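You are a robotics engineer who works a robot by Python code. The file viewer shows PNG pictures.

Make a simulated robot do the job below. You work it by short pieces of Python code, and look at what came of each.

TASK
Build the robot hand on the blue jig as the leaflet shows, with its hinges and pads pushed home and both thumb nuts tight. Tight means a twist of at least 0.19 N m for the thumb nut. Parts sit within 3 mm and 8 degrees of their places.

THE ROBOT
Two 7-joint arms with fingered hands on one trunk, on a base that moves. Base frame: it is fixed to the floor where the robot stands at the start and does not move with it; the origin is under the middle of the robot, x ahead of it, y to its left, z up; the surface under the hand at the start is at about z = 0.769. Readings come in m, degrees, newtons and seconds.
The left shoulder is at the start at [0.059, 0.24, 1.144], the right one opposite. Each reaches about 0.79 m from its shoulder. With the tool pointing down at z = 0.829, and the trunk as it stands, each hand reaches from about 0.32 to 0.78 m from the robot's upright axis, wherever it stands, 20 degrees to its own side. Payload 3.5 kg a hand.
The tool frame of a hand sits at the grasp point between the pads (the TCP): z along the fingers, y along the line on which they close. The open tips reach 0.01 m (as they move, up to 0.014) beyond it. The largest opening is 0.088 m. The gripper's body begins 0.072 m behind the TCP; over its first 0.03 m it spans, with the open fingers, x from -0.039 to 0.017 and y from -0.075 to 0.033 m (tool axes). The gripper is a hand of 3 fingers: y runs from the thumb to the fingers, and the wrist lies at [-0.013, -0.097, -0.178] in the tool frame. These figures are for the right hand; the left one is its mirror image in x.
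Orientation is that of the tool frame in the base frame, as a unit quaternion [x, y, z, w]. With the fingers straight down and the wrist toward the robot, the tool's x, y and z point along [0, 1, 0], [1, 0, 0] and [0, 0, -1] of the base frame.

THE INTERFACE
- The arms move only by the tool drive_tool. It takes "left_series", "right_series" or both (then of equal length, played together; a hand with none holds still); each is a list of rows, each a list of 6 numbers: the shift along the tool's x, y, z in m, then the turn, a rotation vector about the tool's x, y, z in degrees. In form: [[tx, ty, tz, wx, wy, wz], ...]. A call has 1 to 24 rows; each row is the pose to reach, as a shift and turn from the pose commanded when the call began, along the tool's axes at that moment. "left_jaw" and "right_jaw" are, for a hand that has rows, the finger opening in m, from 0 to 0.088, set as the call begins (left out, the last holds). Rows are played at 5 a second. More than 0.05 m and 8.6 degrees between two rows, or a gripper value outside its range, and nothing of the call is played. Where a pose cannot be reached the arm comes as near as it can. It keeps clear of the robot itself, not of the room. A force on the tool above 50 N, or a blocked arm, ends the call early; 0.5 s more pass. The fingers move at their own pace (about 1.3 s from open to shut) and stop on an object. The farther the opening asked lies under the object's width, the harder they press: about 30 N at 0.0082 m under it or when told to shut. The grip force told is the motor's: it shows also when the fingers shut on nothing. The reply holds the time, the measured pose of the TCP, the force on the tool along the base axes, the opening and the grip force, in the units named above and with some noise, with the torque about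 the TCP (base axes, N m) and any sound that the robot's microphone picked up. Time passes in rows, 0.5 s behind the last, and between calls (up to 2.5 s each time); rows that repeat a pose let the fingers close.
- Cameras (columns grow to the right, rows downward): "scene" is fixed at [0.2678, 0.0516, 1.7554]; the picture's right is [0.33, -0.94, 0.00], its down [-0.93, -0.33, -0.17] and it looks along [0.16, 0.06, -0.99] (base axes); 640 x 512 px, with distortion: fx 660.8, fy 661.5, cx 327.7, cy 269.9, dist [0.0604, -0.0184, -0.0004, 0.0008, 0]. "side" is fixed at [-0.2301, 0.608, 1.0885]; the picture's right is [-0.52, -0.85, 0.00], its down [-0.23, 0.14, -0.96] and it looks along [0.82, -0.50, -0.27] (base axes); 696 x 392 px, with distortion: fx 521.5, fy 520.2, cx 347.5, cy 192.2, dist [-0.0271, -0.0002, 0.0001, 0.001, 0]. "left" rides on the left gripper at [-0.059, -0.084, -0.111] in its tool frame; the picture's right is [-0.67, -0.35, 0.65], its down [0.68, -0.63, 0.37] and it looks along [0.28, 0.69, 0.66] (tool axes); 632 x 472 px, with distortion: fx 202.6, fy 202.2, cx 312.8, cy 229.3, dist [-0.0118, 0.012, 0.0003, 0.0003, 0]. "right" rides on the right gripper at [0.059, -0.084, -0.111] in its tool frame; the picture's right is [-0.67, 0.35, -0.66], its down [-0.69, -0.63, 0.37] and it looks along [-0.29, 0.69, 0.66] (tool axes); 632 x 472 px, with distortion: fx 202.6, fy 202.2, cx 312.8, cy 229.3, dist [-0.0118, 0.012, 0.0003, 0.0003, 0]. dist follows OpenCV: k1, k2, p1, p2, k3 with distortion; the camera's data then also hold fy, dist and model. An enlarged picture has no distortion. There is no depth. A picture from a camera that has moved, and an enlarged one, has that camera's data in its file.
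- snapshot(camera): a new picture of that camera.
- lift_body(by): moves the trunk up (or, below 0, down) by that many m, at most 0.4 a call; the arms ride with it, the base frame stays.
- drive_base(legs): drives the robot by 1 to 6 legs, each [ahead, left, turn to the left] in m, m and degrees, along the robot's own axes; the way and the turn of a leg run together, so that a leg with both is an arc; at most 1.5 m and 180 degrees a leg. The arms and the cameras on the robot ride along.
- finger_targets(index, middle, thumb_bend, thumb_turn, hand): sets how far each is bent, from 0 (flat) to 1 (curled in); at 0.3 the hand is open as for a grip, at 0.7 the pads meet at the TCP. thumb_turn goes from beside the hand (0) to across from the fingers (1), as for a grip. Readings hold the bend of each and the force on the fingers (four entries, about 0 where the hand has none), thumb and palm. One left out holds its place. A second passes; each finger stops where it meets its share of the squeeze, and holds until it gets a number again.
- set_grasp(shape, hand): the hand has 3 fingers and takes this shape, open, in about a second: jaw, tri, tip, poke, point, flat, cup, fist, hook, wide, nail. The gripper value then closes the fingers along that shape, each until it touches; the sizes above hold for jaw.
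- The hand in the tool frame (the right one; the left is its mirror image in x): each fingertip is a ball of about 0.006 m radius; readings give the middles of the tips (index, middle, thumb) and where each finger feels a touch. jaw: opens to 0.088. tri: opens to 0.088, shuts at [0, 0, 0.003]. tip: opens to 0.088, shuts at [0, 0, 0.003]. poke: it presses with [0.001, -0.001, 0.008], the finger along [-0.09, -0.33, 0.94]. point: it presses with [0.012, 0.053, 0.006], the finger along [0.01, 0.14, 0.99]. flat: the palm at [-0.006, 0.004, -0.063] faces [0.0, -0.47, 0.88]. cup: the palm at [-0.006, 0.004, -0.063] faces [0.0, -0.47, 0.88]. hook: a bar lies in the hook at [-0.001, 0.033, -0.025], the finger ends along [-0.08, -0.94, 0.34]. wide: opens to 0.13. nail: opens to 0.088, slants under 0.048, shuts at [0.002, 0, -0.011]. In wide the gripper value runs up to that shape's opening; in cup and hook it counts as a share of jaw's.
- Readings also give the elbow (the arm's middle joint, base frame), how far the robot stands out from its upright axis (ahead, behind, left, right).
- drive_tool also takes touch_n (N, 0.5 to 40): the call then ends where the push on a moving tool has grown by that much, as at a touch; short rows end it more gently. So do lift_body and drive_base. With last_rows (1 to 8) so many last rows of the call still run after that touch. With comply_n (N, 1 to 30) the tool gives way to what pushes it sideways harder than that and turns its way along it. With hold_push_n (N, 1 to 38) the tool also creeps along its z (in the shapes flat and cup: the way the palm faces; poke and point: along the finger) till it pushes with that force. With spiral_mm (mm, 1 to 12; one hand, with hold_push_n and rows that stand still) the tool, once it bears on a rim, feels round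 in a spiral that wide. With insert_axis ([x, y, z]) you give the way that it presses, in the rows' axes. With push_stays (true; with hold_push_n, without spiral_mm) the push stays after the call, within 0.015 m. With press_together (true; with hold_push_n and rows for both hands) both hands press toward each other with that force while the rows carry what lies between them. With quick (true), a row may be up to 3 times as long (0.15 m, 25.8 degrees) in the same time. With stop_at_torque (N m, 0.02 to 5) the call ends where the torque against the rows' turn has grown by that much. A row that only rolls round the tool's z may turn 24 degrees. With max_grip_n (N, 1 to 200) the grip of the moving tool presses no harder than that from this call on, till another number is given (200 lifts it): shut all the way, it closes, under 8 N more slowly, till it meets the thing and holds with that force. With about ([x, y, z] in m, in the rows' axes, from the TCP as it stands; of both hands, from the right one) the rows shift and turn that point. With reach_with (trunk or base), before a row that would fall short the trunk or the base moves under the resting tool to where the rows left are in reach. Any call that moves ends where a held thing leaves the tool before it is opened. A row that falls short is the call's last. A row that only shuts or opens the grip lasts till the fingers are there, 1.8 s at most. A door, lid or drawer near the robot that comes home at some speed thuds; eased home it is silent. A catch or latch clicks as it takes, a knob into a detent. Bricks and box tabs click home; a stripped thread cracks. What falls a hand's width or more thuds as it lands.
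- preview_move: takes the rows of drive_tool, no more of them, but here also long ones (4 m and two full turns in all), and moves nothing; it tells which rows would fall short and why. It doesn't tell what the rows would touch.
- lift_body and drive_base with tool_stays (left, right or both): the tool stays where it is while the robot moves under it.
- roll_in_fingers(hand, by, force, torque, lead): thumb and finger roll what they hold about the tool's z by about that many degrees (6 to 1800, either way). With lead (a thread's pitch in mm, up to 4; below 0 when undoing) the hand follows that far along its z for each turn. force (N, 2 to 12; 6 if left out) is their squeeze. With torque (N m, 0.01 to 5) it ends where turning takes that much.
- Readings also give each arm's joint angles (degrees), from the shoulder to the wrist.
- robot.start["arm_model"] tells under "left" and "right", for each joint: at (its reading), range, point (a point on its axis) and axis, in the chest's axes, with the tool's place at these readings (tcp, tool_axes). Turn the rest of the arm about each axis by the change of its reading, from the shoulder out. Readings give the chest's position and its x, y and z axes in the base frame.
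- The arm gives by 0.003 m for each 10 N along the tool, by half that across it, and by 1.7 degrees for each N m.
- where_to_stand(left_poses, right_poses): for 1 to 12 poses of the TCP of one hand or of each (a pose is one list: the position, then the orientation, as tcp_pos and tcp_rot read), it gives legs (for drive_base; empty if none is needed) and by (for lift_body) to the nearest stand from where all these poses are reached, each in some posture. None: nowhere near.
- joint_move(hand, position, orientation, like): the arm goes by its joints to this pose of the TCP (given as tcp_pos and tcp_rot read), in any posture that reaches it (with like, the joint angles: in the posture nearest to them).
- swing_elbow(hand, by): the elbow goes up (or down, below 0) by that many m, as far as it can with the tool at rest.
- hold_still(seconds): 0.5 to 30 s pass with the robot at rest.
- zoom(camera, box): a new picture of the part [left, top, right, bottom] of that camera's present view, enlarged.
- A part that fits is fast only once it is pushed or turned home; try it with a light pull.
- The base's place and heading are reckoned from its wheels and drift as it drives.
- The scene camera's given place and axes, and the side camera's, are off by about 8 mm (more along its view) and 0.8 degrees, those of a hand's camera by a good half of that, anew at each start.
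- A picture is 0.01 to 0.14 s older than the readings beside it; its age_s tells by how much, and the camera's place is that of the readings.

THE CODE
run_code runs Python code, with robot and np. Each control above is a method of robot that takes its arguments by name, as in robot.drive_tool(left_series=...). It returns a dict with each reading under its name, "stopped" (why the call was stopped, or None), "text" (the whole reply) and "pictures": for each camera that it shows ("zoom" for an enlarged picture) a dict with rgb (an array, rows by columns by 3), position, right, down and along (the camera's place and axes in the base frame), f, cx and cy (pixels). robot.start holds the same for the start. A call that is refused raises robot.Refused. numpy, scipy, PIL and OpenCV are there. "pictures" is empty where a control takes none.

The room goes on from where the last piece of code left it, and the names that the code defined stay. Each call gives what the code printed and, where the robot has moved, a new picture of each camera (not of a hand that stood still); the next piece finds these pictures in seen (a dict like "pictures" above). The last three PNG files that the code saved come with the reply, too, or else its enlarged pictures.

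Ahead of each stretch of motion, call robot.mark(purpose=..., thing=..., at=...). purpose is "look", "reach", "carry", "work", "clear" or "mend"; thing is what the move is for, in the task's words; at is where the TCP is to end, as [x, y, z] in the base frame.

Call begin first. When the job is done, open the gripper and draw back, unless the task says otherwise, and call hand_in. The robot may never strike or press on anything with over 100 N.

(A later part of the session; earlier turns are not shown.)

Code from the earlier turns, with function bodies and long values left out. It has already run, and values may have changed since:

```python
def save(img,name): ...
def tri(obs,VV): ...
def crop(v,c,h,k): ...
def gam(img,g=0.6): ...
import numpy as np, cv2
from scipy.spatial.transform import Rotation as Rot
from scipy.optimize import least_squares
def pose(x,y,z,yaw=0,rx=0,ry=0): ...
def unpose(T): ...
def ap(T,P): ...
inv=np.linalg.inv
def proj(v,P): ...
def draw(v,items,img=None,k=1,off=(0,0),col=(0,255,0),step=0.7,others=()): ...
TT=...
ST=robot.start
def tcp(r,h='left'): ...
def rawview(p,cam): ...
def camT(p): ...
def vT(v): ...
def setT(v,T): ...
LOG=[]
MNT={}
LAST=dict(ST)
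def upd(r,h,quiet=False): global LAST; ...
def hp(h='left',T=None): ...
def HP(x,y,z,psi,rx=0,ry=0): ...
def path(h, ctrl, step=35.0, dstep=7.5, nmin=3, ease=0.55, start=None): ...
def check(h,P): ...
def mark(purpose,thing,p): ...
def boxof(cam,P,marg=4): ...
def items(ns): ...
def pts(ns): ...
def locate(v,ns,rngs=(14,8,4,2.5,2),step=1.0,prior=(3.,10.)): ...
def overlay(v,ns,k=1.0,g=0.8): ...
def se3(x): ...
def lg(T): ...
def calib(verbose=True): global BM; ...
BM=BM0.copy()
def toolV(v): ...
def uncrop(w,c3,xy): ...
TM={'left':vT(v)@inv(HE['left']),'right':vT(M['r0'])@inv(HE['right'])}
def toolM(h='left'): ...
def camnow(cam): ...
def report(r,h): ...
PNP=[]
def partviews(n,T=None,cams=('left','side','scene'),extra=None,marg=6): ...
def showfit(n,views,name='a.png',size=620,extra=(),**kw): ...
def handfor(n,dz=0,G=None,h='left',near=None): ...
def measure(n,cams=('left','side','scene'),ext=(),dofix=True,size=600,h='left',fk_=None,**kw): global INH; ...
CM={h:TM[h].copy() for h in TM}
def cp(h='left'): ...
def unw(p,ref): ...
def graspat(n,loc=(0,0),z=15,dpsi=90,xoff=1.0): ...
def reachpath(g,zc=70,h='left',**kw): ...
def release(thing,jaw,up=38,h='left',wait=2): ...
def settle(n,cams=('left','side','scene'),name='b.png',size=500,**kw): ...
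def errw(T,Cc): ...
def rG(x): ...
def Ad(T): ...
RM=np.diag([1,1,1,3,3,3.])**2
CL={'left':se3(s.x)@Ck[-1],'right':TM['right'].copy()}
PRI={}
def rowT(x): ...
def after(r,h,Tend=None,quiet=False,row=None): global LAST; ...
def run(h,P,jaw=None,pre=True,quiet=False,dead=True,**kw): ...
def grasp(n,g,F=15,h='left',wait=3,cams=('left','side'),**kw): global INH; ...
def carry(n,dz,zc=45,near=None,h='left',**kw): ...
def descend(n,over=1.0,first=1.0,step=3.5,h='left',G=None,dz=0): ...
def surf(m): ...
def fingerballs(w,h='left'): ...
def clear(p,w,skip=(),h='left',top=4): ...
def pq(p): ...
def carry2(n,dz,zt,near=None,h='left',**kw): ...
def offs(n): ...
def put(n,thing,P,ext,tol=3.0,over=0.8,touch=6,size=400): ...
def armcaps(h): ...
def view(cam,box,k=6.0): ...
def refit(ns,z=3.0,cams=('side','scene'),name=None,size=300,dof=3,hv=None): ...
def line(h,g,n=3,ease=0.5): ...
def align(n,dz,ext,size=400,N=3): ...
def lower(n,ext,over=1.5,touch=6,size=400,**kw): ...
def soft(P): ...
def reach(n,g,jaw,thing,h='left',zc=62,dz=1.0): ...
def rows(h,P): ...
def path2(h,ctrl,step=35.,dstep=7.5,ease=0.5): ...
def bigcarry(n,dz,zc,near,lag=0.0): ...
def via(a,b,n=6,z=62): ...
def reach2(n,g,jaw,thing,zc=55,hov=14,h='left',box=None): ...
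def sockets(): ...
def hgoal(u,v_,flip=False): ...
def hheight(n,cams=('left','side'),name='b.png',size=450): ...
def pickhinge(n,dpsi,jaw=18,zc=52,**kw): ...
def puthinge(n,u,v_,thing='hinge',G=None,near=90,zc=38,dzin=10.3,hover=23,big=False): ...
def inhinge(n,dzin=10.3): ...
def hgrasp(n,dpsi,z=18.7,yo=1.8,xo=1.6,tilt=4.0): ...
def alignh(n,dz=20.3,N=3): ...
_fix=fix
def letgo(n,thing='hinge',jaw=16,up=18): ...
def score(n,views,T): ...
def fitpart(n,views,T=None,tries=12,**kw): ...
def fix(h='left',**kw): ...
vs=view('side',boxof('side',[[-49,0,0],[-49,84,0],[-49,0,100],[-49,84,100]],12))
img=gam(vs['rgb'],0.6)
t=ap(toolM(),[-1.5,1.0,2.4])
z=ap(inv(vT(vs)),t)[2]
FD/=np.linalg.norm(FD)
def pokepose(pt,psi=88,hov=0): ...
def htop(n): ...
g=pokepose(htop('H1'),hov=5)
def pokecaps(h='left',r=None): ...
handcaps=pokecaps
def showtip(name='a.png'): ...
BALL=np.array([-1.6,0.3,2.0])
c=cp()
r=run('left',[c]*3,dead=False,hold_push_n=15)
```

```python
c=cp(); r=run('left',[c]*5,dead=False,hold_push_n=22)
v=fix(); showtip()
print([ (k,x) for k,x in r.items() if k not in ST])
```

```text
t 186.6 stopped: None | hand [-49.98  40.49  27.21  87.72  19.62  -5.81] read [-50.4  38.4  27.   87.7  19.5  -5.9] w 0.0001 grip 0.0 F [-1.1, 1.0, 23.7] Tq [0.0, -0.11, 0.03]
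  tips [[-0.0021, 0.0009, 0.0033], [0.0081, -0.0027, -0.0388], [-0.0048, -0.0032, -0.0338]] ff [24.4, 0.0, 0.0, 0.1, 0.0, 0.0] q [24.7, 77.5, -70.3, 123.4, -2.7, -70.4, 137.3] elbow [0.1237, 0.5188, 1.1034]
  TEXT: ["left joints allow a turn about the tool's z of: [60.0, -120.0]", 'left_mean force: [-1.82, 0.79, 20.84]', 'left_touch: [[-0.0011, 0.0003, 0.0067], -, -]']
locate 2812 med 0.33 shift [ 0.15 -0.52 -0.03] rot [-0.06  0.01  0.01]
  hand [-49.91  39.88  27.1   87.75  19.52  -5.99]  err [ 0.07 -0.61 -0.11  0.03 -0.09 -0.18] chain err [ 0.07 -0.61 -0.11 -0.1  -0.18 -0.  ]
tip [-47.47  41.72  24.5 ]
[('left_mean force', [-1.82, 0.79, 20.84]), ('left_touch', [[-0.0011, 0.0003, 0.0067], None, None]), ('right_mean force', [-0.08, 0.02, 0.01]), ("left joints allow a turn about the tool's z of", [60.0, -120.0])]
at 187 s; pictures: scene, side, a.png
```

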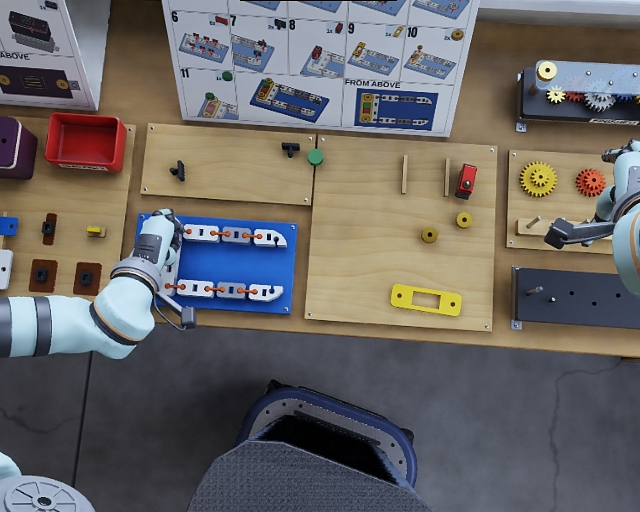

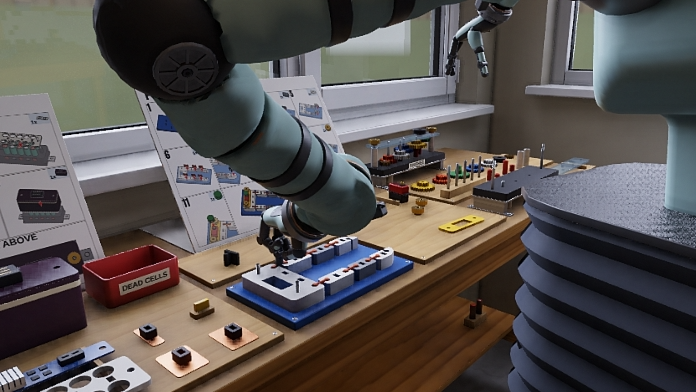

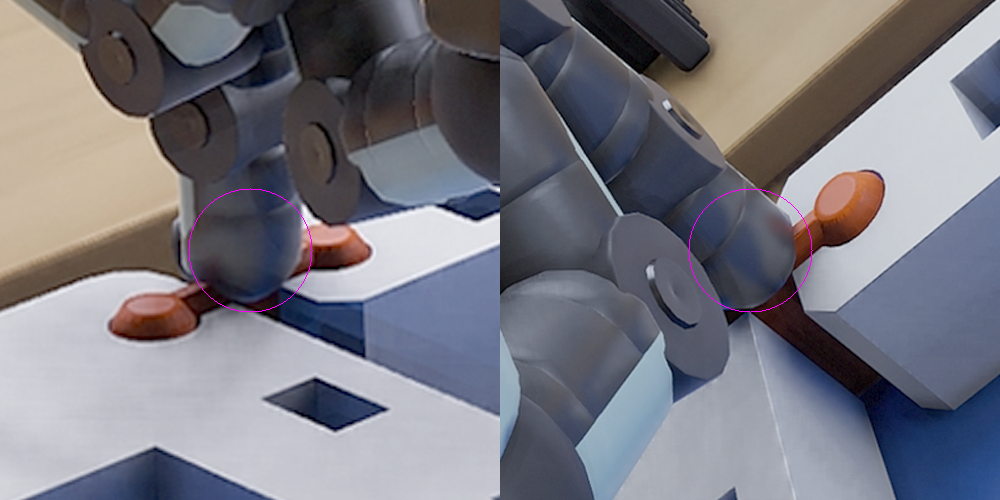

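```python
def hop(n,hov=8,up=16,pt=None,psi=88,thing='hinge'):
    pt=htop(n) if pt is None else pt; c=cp(); g=pokepose(pt,psi=psi,hov=hov); zt=max(c[2]+up,g[2]+3)
    mark('work',thing,pokepose(pt,psi=psi,hov=-2))
    run('left',soft(path('left',[np.r_[c[:2],zt,c[3:]],np.r_[(c[:2]+g[:2])/2,zt+4,(c[3:]+g[3:])/2],np.r_[g[:2],zt,g[3:]],g],start=c,step=25,nmin=4)),quiet=True); fix()
    t=ap(toolM(),BALL); print('  tip over target',(t-pt).round(2)); return t-pt
def press(n,F=22,pt=None,psi=88,N=8):
    pt=htop(n) if pt is None else pt; g=pokepose(pt,psi=psi); g[2]=cp()[2]
    r=run('left',[g]*N,dead=False,hold_push_n=F); fix(); t=ap(toolM(),BALL); print('  tip vs target',(t-pt).round(2)); return r
d=hop('H2',hov=10,up=19)
```

```text
locate 1551 med 0.5 shift [-3.1   3.64  2.4 ] rot [-1.13  1.55 -0.42]
  hand [-53.04 -41.95  38.64  88.61  17.2   -6.59]  err [-1.79  1.16 -1.84  0.61 -1.9  -0.66] chain err [-1.78  1.09 -1.86 -1.97 -0.85  0.37]
  tip over target [-1.77  1.12 14.15]
at 188 s; pictures: scene, left, side, 1250_zoom.png, 1251_zoom.png, 1252_zoom.png
```

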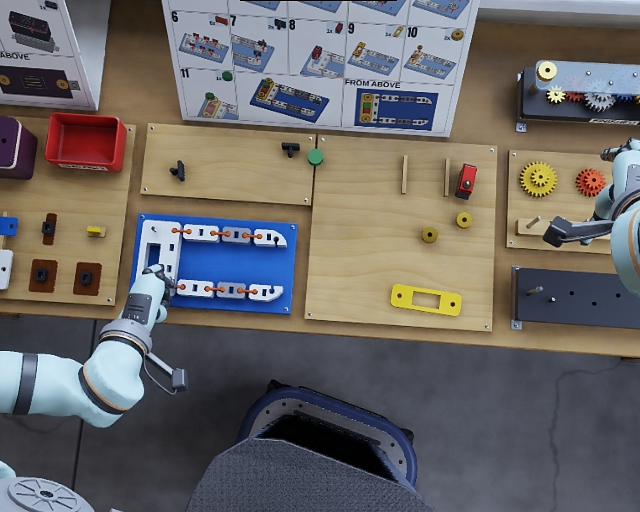

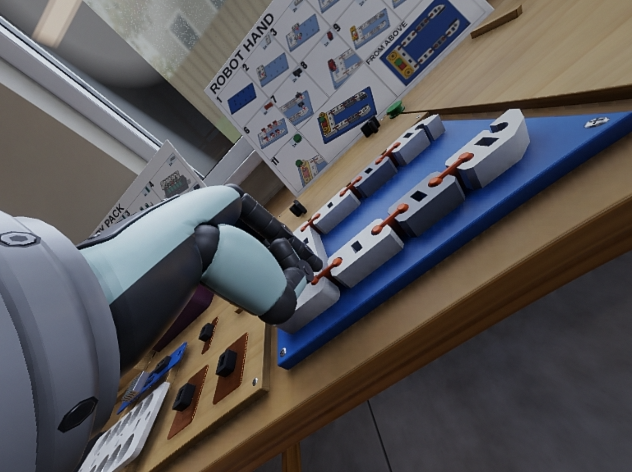

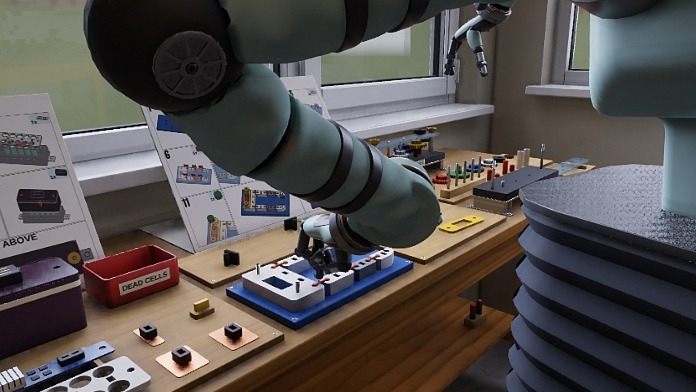

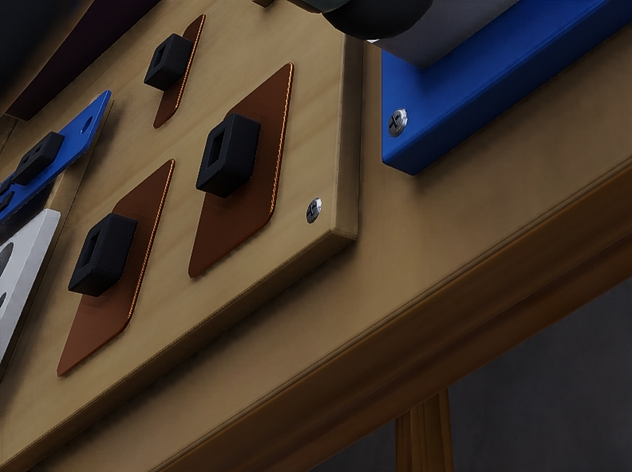

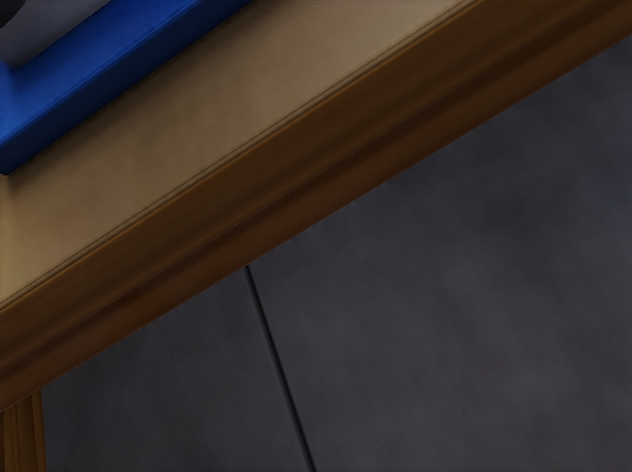

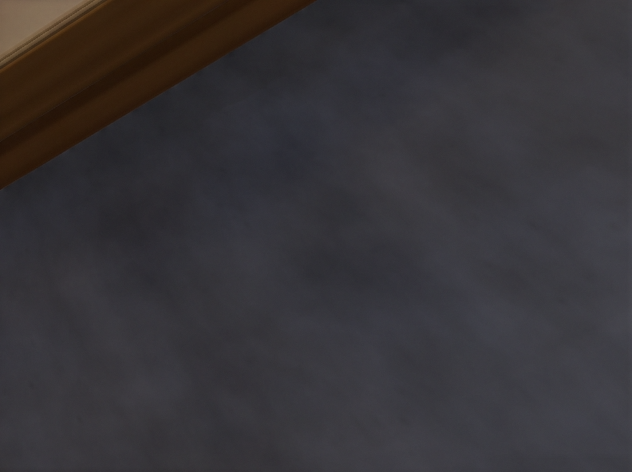

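```python
good=[p for p in PNP[-60:-1]]
BA_=np.median([(p[1][:3,3]-(inv(BM)@p[2])[:3,3]) for p in good],0); BB_=np.median([(p[1][:3,3]-(inv(BM)@p[3]@inv(MNT['left']))[:3,3]) for p in good],0)
print(BA_,BB_,np.std([(p[1][:3,3]-(inv(BM)@p[2])[:3,3]) for p in good],0),np.std([(p[1][:3,3]-(inv(BM)@p[3]@inv(MNT['left']))[:3,3]) for p in good],0))
def fix(h='left',**kw):
    row=LOG[-1][5] if len(LOG[-1])>5 else None
    p=robot.snapshot(camera=h)['pictures'][h]; A=inv(BM)@camT(p)@inv(MNT[h]); B=inv(BM)@tcp(LAST,h)
    pr=(A[:3,3]+BB_+B[:3,3]+BA_)/2; T=PRI[h][0].copy(); T[:3,:3]=Rot.from_matrix([A[:3,:3],B[:3,:3]]).mean().as_matrix()
    if np.linalg.norm(pr-T[:3,3])>4.5 and PRI[h][3]:
        print('  chain broken',(pr-T[:3,3]).round(1)); T[:3,3]=pr; PRI[h]=(T.copy(),T.copy(),RM*3,False)
    else: T[:3,3]=0.7*pr+0.3*T[:3,3]
    TM[h]=T
    if 'K' not in kw and PRI[h][3] and row is not None and np.linalg.norm(row[:3])>0.07: kw['K']=0.5
    kw.setdefault('prior',(2.,1.5))
    return _fix(h,**kw)
v=fix(); print((ap(toolM(),BALL)-htop('H2')).round(2)); showtip()
```

```text
[ 0.5058  1.9943 -0.2224] [ 1.36    1.3653 -0.4144] [0.7172 0.7028 0.8013] [0.8589 0.9866 0.8155]
  chain broken [-2.  -0.8 -7.8]
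locate 3027 med 0.21 shift [ 0.43  1.01 -0.06] rot [ 0.06 -0.01 -0.06]
  hand [-52.72 -42.77  32.7   88.37  18.98  -5.79]  err [ 0.53  1.1   0.01 -0.    0.06 -0.06] chain err [ 0.53  1.1   0.01  0.06 -0.06 -0.01]
[-1.47  0.35  8.21]
tip [-50.6  -41.33  30.02]
at 188 s; pictures: a.png
```

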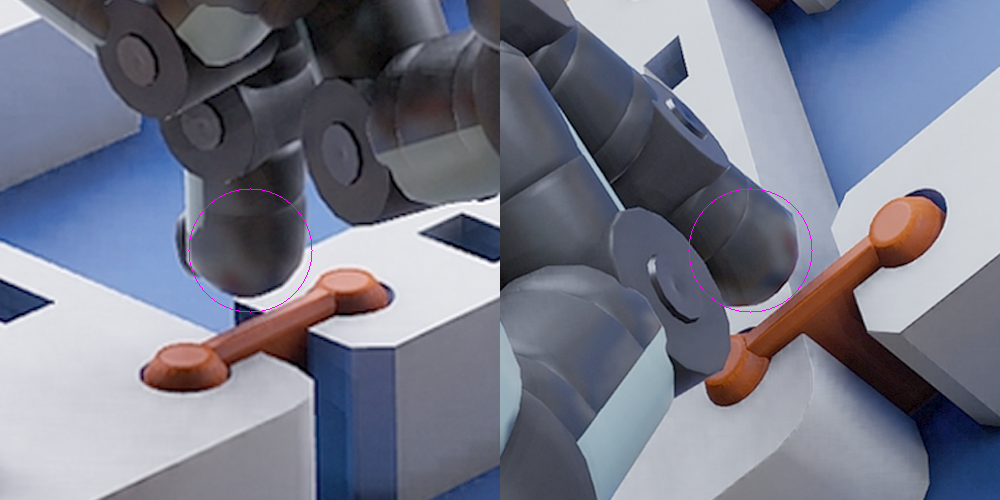

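```python
def press(n,F=22,pt=None,psi=88,N=8):
    pt=htop(n) if pt is None else pt; g=pokepose(pt,psi=psi); g[2]=cp()[2]
    r=run('left',[g]*N,dead=False,hold_push_n=F); fix(); t=ap(toolM(),BALL); print('  tip vs target',(t-pt).round(2))
    D=pose(0,0,-0.325*r['left_wrist_force'][2]); CM['left']=D@HP(*np.r_[g[:2]*0.5+hp()[:2]*0.5,hp()[2],g[3:]]); CL['left']=CM['left'].copy(); return r
r=press('H2',N=7); showtip('a.png')
d=hop('H3',hov=5,up=22)
if np.linalg.norm(d[:2])<3 and d[2]>6.5: r=press('H3'); showtip('b.png')
```

```text
t 190.3 stopped: None | hand [-50.13 -40.28  16.3   87.72  19.16  -6.18] read [-51.8 -43.6  16.9  87.8  19.1  -6.1] w 0.0001 grip 0.0 F [4.1, 1.5, 9.8] Tq [-0.05, -0.03, -0.05]
  tips [[-0.0011, 0.0038, 0.0027], [0.0081, -0.0027, -0.0388], [-0.0048, -0.0032, -0.0338]] ff [23.9, 0.0, 0.0, 0.1, 0.0, 0.1] q [13.6, 76.9, -72.1, 132.3, -10.6, -81.9, 142.9] elbow [0.0881, 0.5257, 1.0859]
  TEXT: ["left joints allow a turn about the tool's z of: [80.0, -110.0]", 'left_mean force: [2.23, 0.77, 10.73]', 'left_touch: [[-0.0007, 0.0036, 0.0012], -, -]']
locate 2821 med 0.28 shift [ 0.2  -0.13 -0.99] rot [ 0.08 -0.07  0.02]
  hand [-50.12 -41.62  15.89  87.72  19.23  -6.09]  err [ 0.02 -1.34 -0.42 -0.    0.07  0.09] chain err [ 0.02 -1.34 -0.42  0.07  0.09  0.02]
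  tip vs target [ 1.14  1.49 -8.6 ]
tip [-48.66 -37.21  14.72]
locate 2043 med 0.34 shift [ 0.71 -0.51 -0.52] rot [-0.04  0.03 -0.14]
  hand [-46.06 -39.75  41.83  88.3   19.3   -4.19]  err [ 0.36 -1.23 -0.86  0.09 -0.19 -0.21] chain err [ 0.36 -1.23 -0.86 -0.19 -0.24  0.05]
  tip over target [-53.93   3.39  17.17]
at 194 s; hardest force stop 58 N; pictures: scene, left, side, a.png
```

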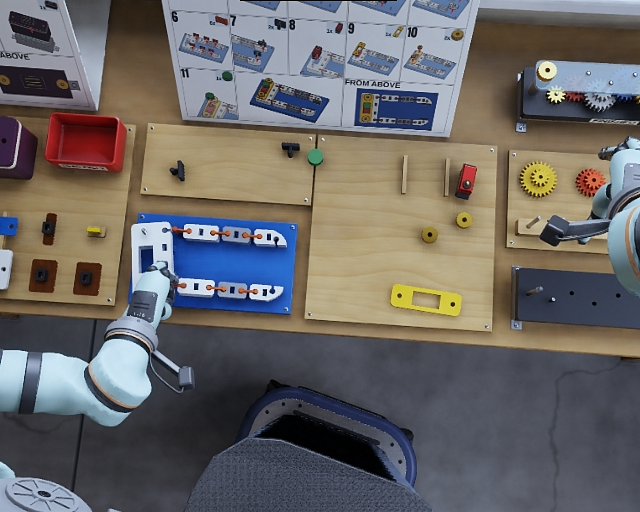

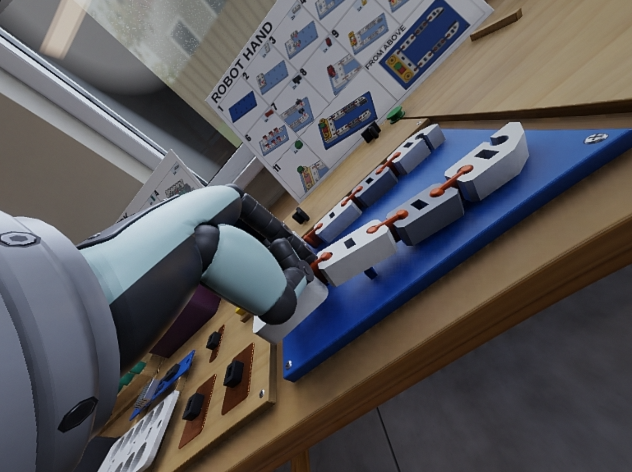

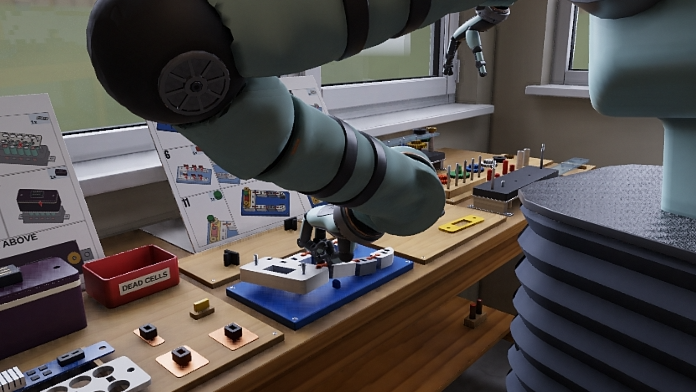

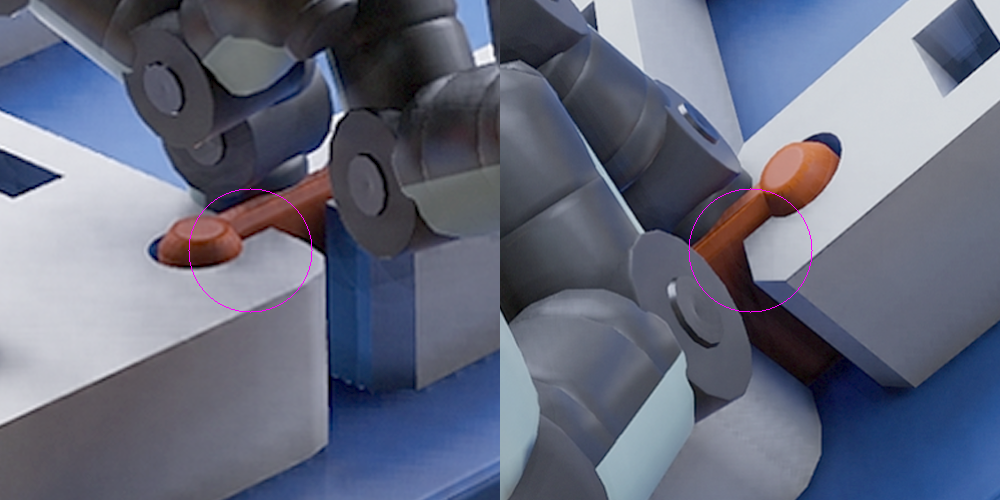

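```python
print(LAST['text'])
A_=[[-125,-72,0],[125,72,0],[-125,72,70],[125,-72,70],[-125,-72,70],[125,72,70],[125,-72,0],[-125,72,0]]
vs=view('side',boxof('side',A_,3)); vc=view('scene',boxof('scene',A_,3)); vh=view('left',[230,100,560,400],5)
save(gam(vs['rgb'],0.6),'a.png'); save(gam(vc['rgb'],0.8),'b.png'); save(gam(vh['rgb'],0.6),'c.png')
```

```text
time: 192.9
left_tcp_pos: [0.3209, 0.3103, 0.8127]
left_tcp_rot: [0.605, 0.778, 0.115, 0.127]
left_wrist_force: [-3.2, 10.2, -0.1]
left_wrist_torque: [0.04, 0.02, -0.03]
left_width: 0.0001
left_grip_force: 0.1
left_shape: poke
left_bend: [0.73, 0.93, 1.0, 1.0]
left_finger forces: [15.4, 0.0, 0.1, 0.0, 0.1, 0.1]
left_fingertips: [[-0.0029, -0.0054, 0.0009], [0.0081, -0.0027, -0.0388], [-0.0048, -0.0032, -0.0338]]
left_touch: [[-0.0048, -0.0046, 0.0018], -, -]
left_joint angles: [13.8, 77.7, -68.6, 137.8, -3.3, -87.4, 138.6]
left_elbow: [0.0902, 0.5292, 1.0937]
right_tcp_pos: [0.5576, -0.1605, 1.0371]
right_tcp_rot: [0.707, 0.707, -0.002, -0.001]
right_wrist_force: [1.8, -0.3, -0.1]
right_wrist_torque: [0.04, -0.01, 0.01]
right_width: 0.0877
right_grip_force: 0.1
right_shape: jaw
right_bend: [0.3, 0.3, 0.3, 0.97]
right_finger forces: [0.0, 0.0, 0.1, 0.1, 0.0, 0.0]
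right_fingertips: [[0.0052, 0.0494, 0.0015], [-0.0089, 0.0496, 0.003], [0.0001, -0.0493, 0.0021]]
right_joint angles: [99.5, 63.0, -88.9, 105.6, -135.0, 74.3, -127.3]
right_elbow: [0.3002, -0.4064, 1.2692]
left joints allow a turn about the tool's z of: [290.0, -110.0]
trunk travel left (down, up): [-0.259, 0.196]
robot x, y, heading: [-0.0032, 0.0044, 0.1]
stands out: [0.621, 0.23, 0.593, 0.478]
chest position: [0.002, 0.0022, 1.1822]
chest axes: [[0.9945, 0.0017, -0.1043], [-0.002, 1.0, -0.0028], [0.1043, 0.003, 0.9945]]
stops so far: 1, the hardest at 58 N
stopped in row 5 (left hand): the force on the tool passed its limit at 58 N (the readings are from after the stop); the commanded pose is now the measured one
at 194 s; pictures: a.png, b.png, c.png
```

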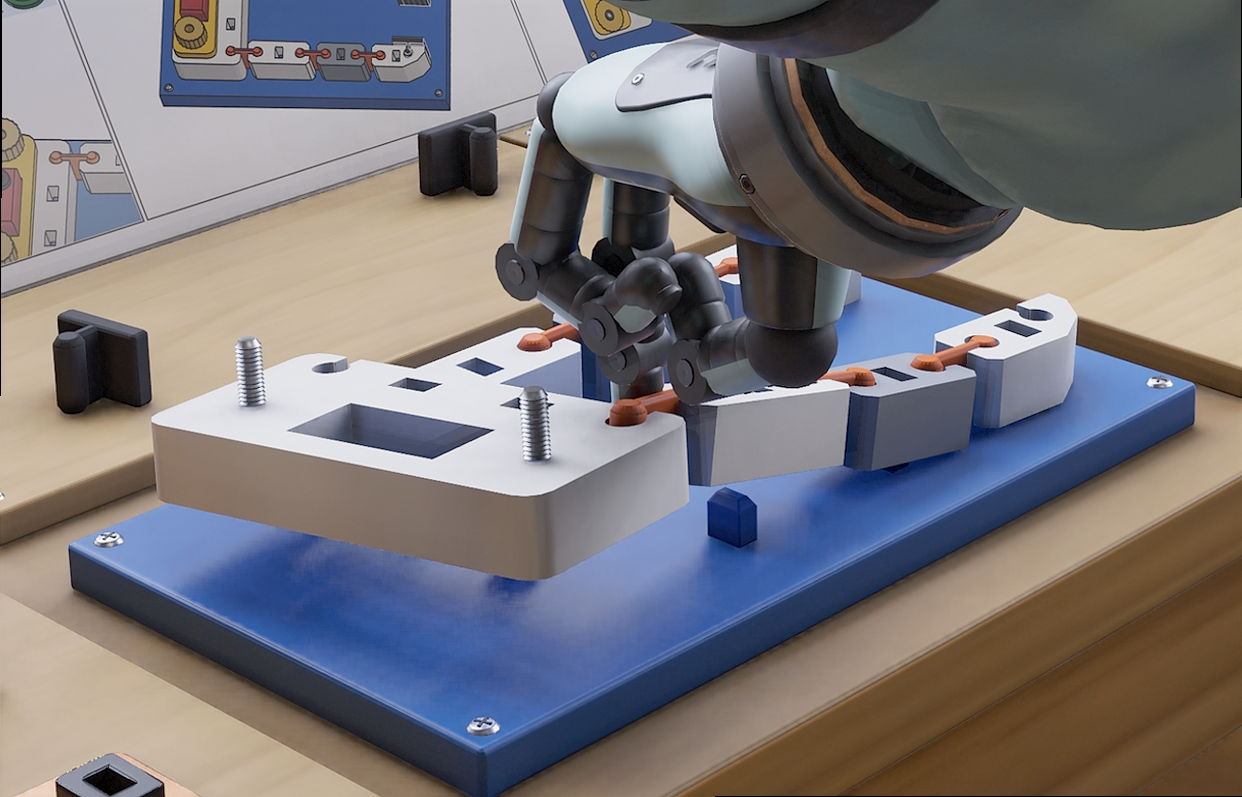

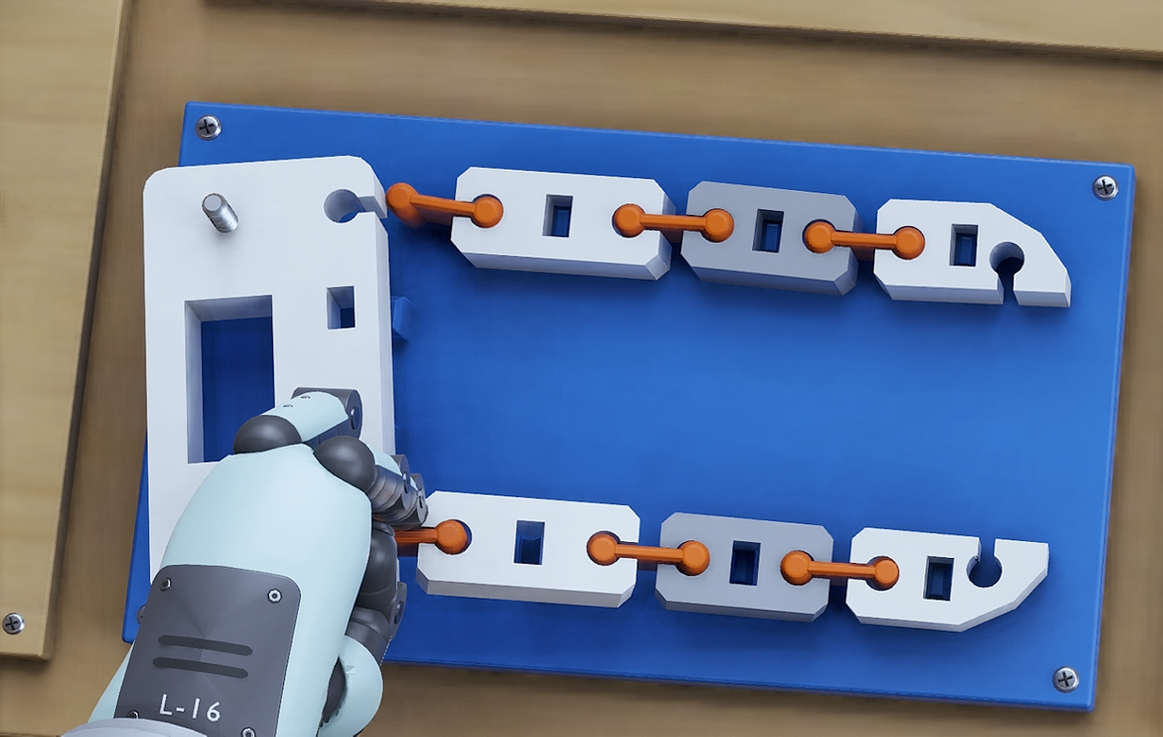

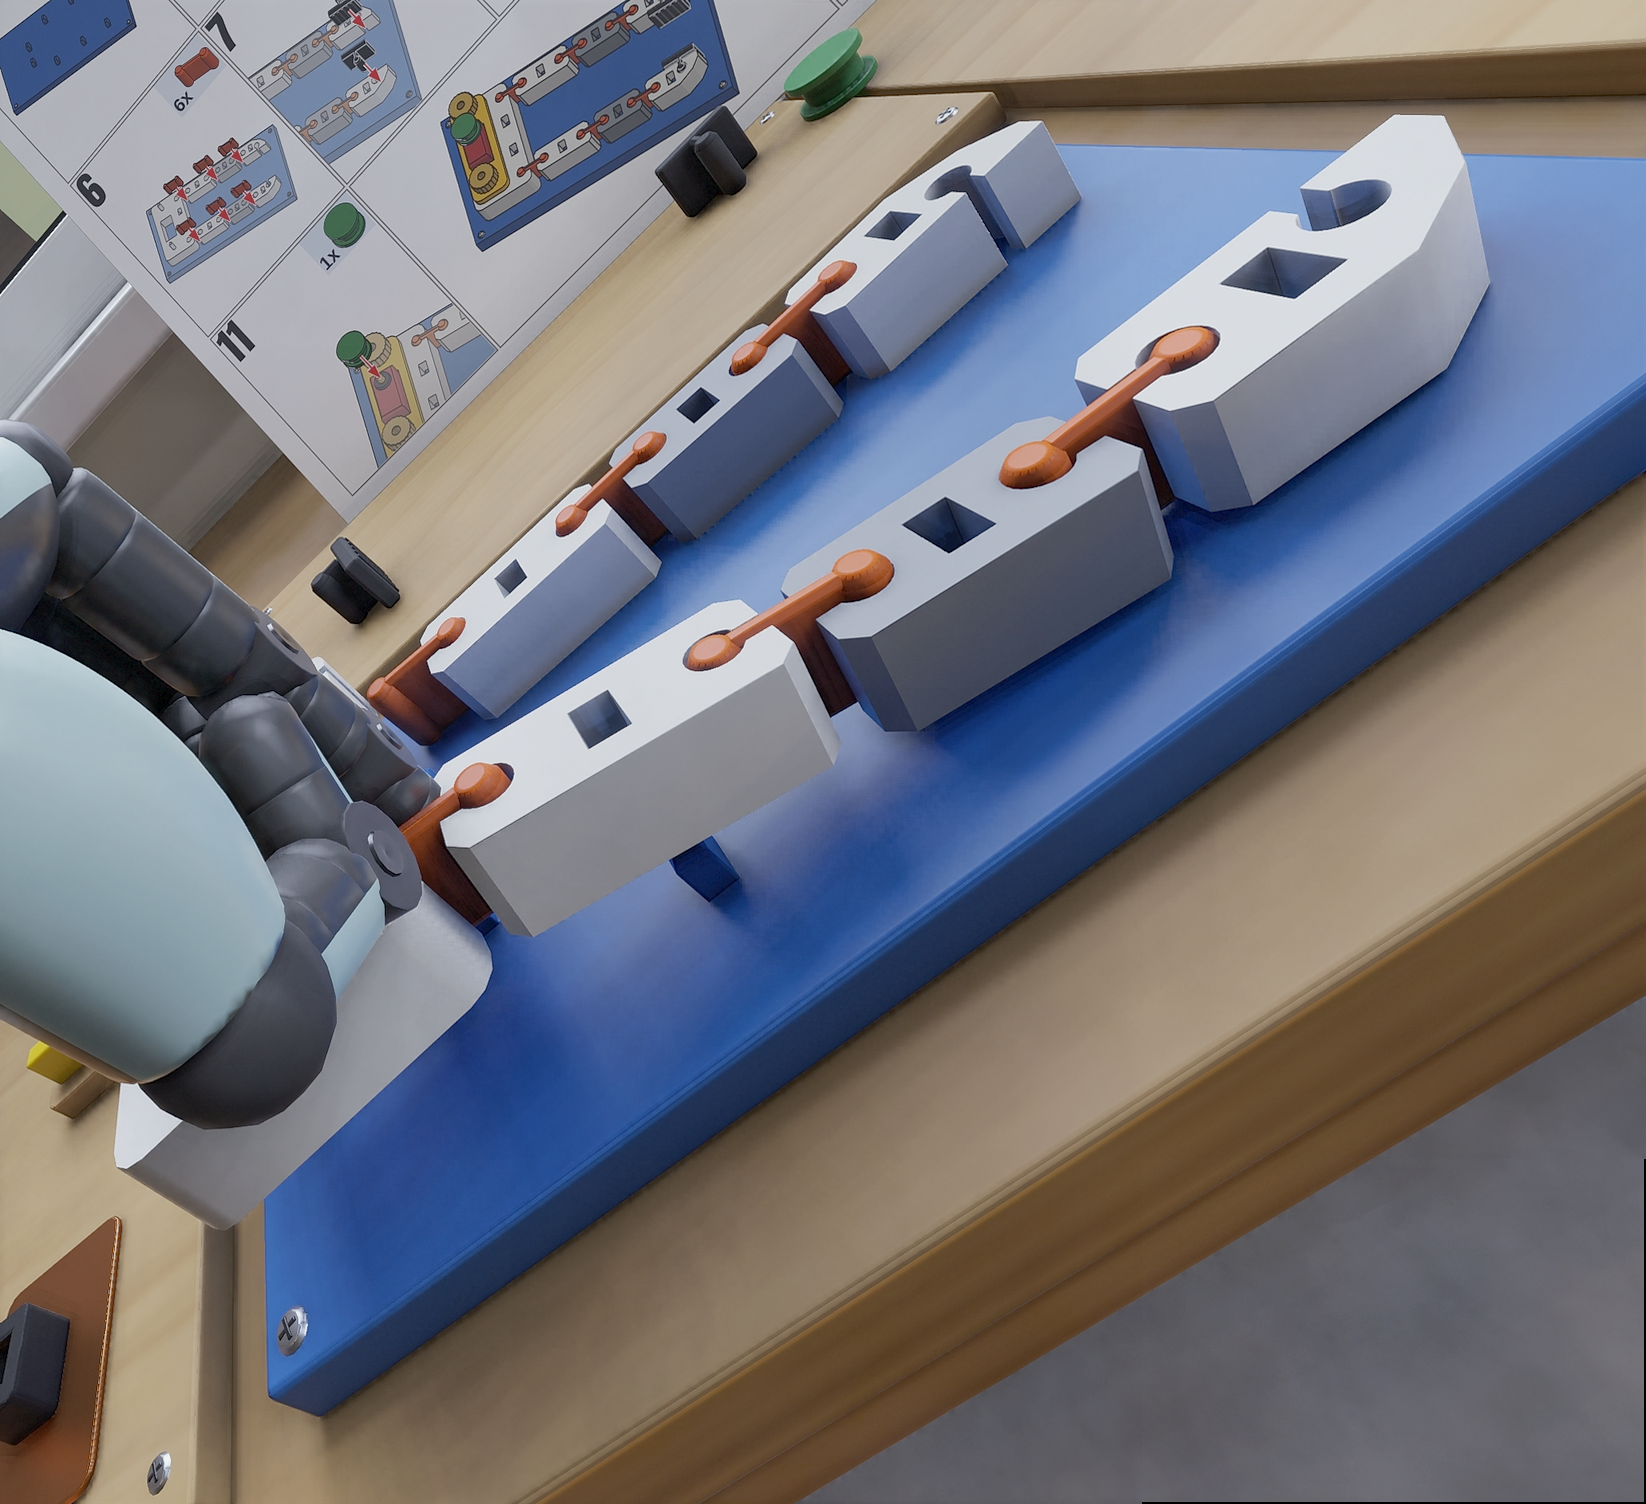

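```python
static=['P1','P2','Sp','T2','G2','W1','H4','H6','peg3','rail1']
TT_before={n:T.copy() for n,T in TT.items()}
v=fix(ns=static); setT(vh,vT(v)); 
for w in (vs,vc): w['caps']=handcaps()+armcaps('left')
vh['caps']=handcaps(); Vw={'s':vs,'c':vc,'h':vh}
def rigid(A,B):
    A=np.array(A,float);B=np.array(B,float); R,_=Rot.align_vectors(B-B.mean(0),A-A.mean(0)); T=np.eye(4); T[:3,:3]=R.as_matrix(); T[:3,3]=B.mean(0)-T[:3,:3]@A.mean(0); return T
def pnp(n,obs,T0):
    def r(x):
        T=T0@se3(x); return np.concatenate([proj(Vw[k],ap(T,p))[0]-uv for k,p,uv in obs]+[x[3:]*0.002])
    s=least_squares(r,np.zeros(6)); T=T0@se3(s.x); print(n,unpose(T).round(1),abs(s.fun).max().round(1)); return T
TT['palm']=pnp('palm',[('s',(-40,0,33),(248,340)),('s',(40,0,33),(534,390)),('s',(-42,28,18),(329,367)),('s',(-16,27,18),(415,384)),('s',(0,0,18),(390,430)),('c',(-40,0,33),(213,205)),('c',(-42,28,18),(341,206)),('c',(-16,27,18),(341,307))],TT['palm'])
TT['W2']=pnp('W2',[('c',(0,0,18),(529,542)),('h',(0,0,18),(600,719)),('c',(18,0,18),(452,537)),('c',(-18,0,18),(604,549)),('h',(18,0,18),(485,783)),('h',(-18,0,18),(712,650)),('h',(23,11,0),(530,936)),('h',(-23,11,0),(833,763))],TT['W2'])
TT['G1']=pnp('G1',[('c',(0,0,18),(744,563)),('h',(0,0,18),(949,525)),('s',(0,0,18),(893,374)),('c',(-13,0,18),(693,559)),('c',(13,0,18),(797,568)),('h',(-18,-11,0),(922,728)),('h',(18,-11,0),(1172,578))],TT['G1'])
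for n in ['palm','W2','G1','T1','W1','G2','T2']: TT[n]=fitpart(n,[vs,vc,vh],rngs=(10,6,4,2.5,2),tries=3)
def hfrom(n,a,b):
    A=tri(a,Vw);B=tri(b,Vw); d=B-A; print(n,A.round(1),B.round(1),np.linalg.norm(d).round(1))
    T=pose(0,0,0,np.degrees(np.arctan2(d[1],d[0]))); T[:3,:3]=T[:3,:3]@Rot.from_euler('y',-np.arcsin(d[2]/np.linalg.norm(d))).as_matrix(); T[:3,3]=(A+B)/2-T[:3,:3]@[0,0,20]; return T
TT['H1']=hfrom('H1',dict(c=(400,196),h=(380,688)),dict(c=(487,210),h=(452,627)))
TT['H2']=hfrom('H2',dict(s=(626,405),c=(364,531)),dict(c=(452,536),h=(480,779)))
TT['H3']=hfrom('H3',dict(c=(603,548),h=(710,651)),dict(c=(692,556),h=(861,568)))
TT['H5']=hfrom('H5',dict(c=(796,566),h=(1032,462)),dict(c=(883,572),h=(1182,343)))
for n in ['H1','H2','H3','H5','H4','H6']: TT[n]=fitpart(n,[vs,vc,vh],rngs=(6,4,2.5,2),step=0.5,tries=0,prior=(1.5,50.))
print('tip',ap(toolM(),np.array(LAST['left_fingertips'][0])*1000).round(1))
asm=['palm','W1','W2','G1','G2','T1','T2','H1','H2','H3','H4','H5','H6']
for w,nm in ((vs,'a.png'),(vc,'b.png')):
    img=gam(w['rgb'],0.7); draw(w,items(asm),img,step=1.2); save(img,nm)
```

```text
locate 1635 med 0.28 shift [ 0.92 -1.04 -1.05] rot [-0.03  0.01 -0.18]
  hand [-45.99 -39.77  41.86  88.34  19.28  -4.2 ]  err [ 0.43 -1.25 -0.83  0.13 -0.21 -0.22] chain err [ 0.43 -1.25 -0.83 -0.21 -0.26  0.08]
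palm [-90.8  -9.8  24.9 -80.6  -5.    2.3] 1.3
W2 [ -18.8  -44.1   20.7 -178.1   -5.1   13.3] 3.0
G1 [ 33.2 -42.2   7.1   0.1   0.2   9.3] 3.4
fit palm [-91.16  -9.7   25.14 -80.96  -5.15   2.68] n [1203, 928, 86] med [0.22, 0.14, 1.99] sd [0.02 0.01 0.01 0.49 0.29 0.44]
  score [0.85 0.94 0.15]
fit W2 [ -18.84  -43.79   20.42 -178.15   -4.53   13.1 ] n [146, 454, 507] med [1.17, 0.18, 0.24] sd [0.02 0.02 0.02 1.13 1.21 1.35]
  score [0.38 0.85 0.83]
fit G1 [ 32.88 -42.27   7.29  -0.12  -0.32   9.59] n [375, 513, 477] med [0.47, 0.38, 0.56] sd [0.02 0.02 0.03 1.84 1.46 1.2 ]
  score [0.73 0.81 0.66]
fit T1 [ 82.24 -41.92   4.15  -0.52   1.23   3.27] n [487, 616, 526] med [0.38, 0.49, 0.51] sd [0.02 0.02 0.02 1.52 1.14 0.87]
  score [0.79 0.77 0.72]
fit W1 [-19.77  42.47   2.7   -0.17   0.    -0.21] n [227, 533, 450] med [0.82, 0.13, 0.32] sd [0.02 0.02 0.03 2.05 1.72 1.15]
  score [0.65 0.91 0.91]
fit G2 [33.1  42.26  2.72 -2.13 -0.08 -0.16] n [19, 528, 396] med [0.16, 0.18, 0.15] sd [0.02 0.02 0.02 1.69 1.61 1.38]
  score [0.58 0.89 0.91]
fit T2 [82.21 41.94  2.83  1.42 -0.01 -0.1 ] n [602, 550] med [0.2, 0.22] sd [0.02 0.02 0.02 1.53 1.18 1.3 ]
  score [0.91 0.88]
H1 [-59.3  44.6  21.4] [-37.   42.5  21.4] 22.3
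H2 [-53.1 -43.2  46.6] [-32.3 -42.8  43.3] 21.1
H3 [  2.4 -42.   33.9] [ 23.7 -41.9  28.4] 22.0
H5 [ 48.4 -42.   23.7] [ 69.9 -42.1  23.3] 21.5
fit H1 [-48.59  43.33   1.73  -5.64  -0.26  -0.66] n [161, 48] med [0.09, 0.17] sd [0.06 0.04 0.07 4.97 7.26 3.83]
  score [0.83 0.4 ]
fit H2 [-45.73 -43.19  25.03   1.85  -1.28   8.55] n [16, 11, 21] med [0.26, 0.33, 0.21] sd [ 0.17  0.12  0.11 10.79 10.76 13.66]
  score [0.44 0.84 0.43]
fit H3 [  8.64 -41.73  11.51   1.16   0.39  12.81] n [23, 107, 65] med [0.72, 0.41, 0.17] sd [0.08 0.06 0.05 4.2  6.72 7.19]
  score [0.4  0.71 0.59]
fit H5 [ 57.73 -42.44   4.17   2.03  -2.25   4.72] n [76, 81, 76] med [0.57, 0.49, 0.39] sd [0.06 0.07 0.05 6.16 4.88 6.61]
  score [0.74 0.71 0.76]
fit H4 [ 8.59 42.62  2.76  2.56 -0.77  1.21] n [40, 118, 81] med [0.66, 0.58, 0.31] sd [ 0.1   0.11  0.06 11.66  8.82  8.45]
  score [0.47 0.55 0.78]
fit H6 [  57.12   41.43    2.72 -178.19   -0.79    0.62] n [124, 81] med [0.46, 0.14] sd [0.08 0.07 0.05 7.29 6.77 7.72]
  score [0.74 0.83]
tip [-43.1 -44.7  39.4]
at 194 s; pictures: a.png, b.png
```

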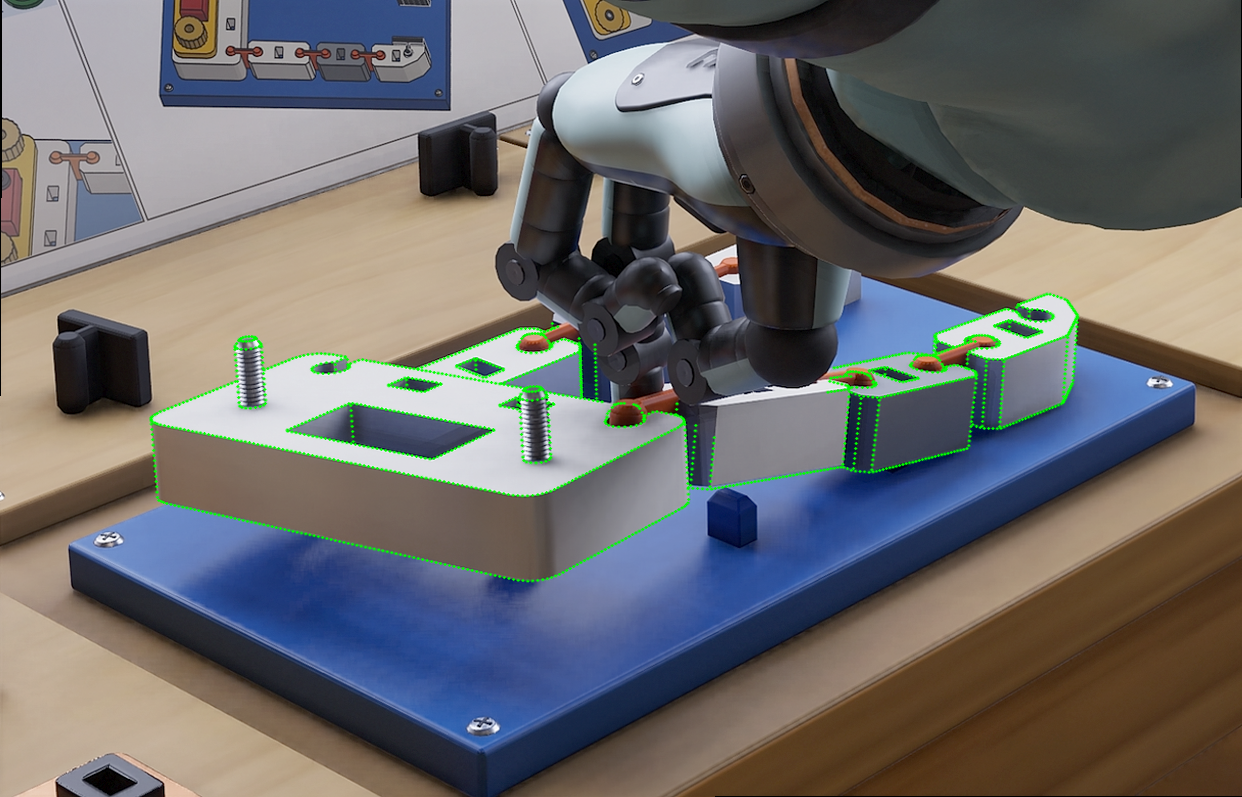

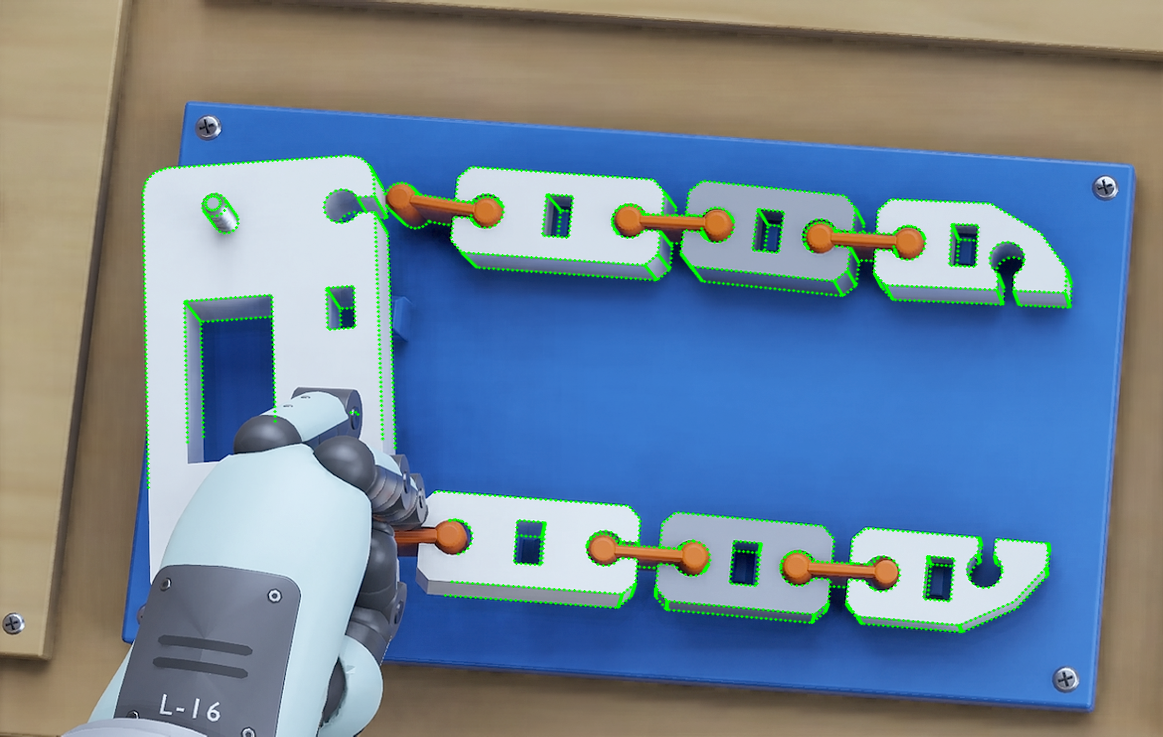

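```python
t=ap(toolM(),np.array(LAST['left_fingertips'][0])*1000); ims=[]
for cam in ('side','left','scene'):
    w=view(cam,boxof(cam,[t],30)); c=proj(w,t)[0]; z=ap(inv(vT(w)),t)[2]; h=26*w['f']/z; k=325/h; img=cv2.resize(gam(crop(w,c,h,k),0.5),(650,650))
    cv2.circle(img,(325,325),int(6*w['f']/z*k),(255,0,255),1); ims.append(img)
save(np.hstack(ims),'a.png')
vr=robot.snapshot(camera='right')['pictures']['right']; print(vr['position'],vr['age_s'])
for n in ('palm','W2','H2'): print(n,'tip in part frame',ap(inv(TT[n]),t).round(1),'touch',ap(inv(TT[n])@toolM(),np.array(LAST['left_touch'][0])*1000).round(1))
print('palm holes',ap(TT['palm'],[[16,27,0],[-16,27,0],[42,28,0],[-42,28,0],[-55,-20,0],[-55,36,0],[55,-20,0]]).round(1))
for l in LOG[-4:]: print(l[1],hp(T=inv(BM)@l[2]).round(1),l[4]['left_wrist_force'],l[4]['stopped'])
```

```text
[ 0.4743 -0.1028  1.1471] 0.137
palm tip in part frame [43.2 41.1 13.3] touch [42.5 43.2 13. ]
W2 tip in part frame [28.   1.3 12.9] touch [25.9  0.3 12.9]
H2 tip in part frame [ 0.4 -1.8 14.6] touch [ 2.4 -0.9 14.4]
palm holes [[ -62.   -21.3   24.8]
 [ -67.1   10.2   22.2]
 [ -56.9  -46.7   26.9]
 [ -70.2   36.    20. ]
 [-119.6   41.3   21.9]
 [ -64.4   50.    18.5]
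 [-102.1  -66.9   30.8]]
186.6 [-50.4  38.4  27.   87.7  19.5  -5.9] [-1.1, 1.0, 23.7] None
188.4 [-54.3 -46.1  33.3  88.4  18.9  -5.7] [-0.7, 0.2, -0.1] None
190.3 [-51.8 -43.6  16.9  87.8  19.1  -6.1] [4.1, 1.5, 9.8] None
192.9 [-48.1 -40.5  43.7  88.3  19.3  -4. ] [-3.2, 10.2, -0.1] stopped in row 5 (left hand): the force on the tool passed its limit at 58 N (the readings are from after the stop); the commanded pose is now the measured one
at 194 s; pictures: a.png
```

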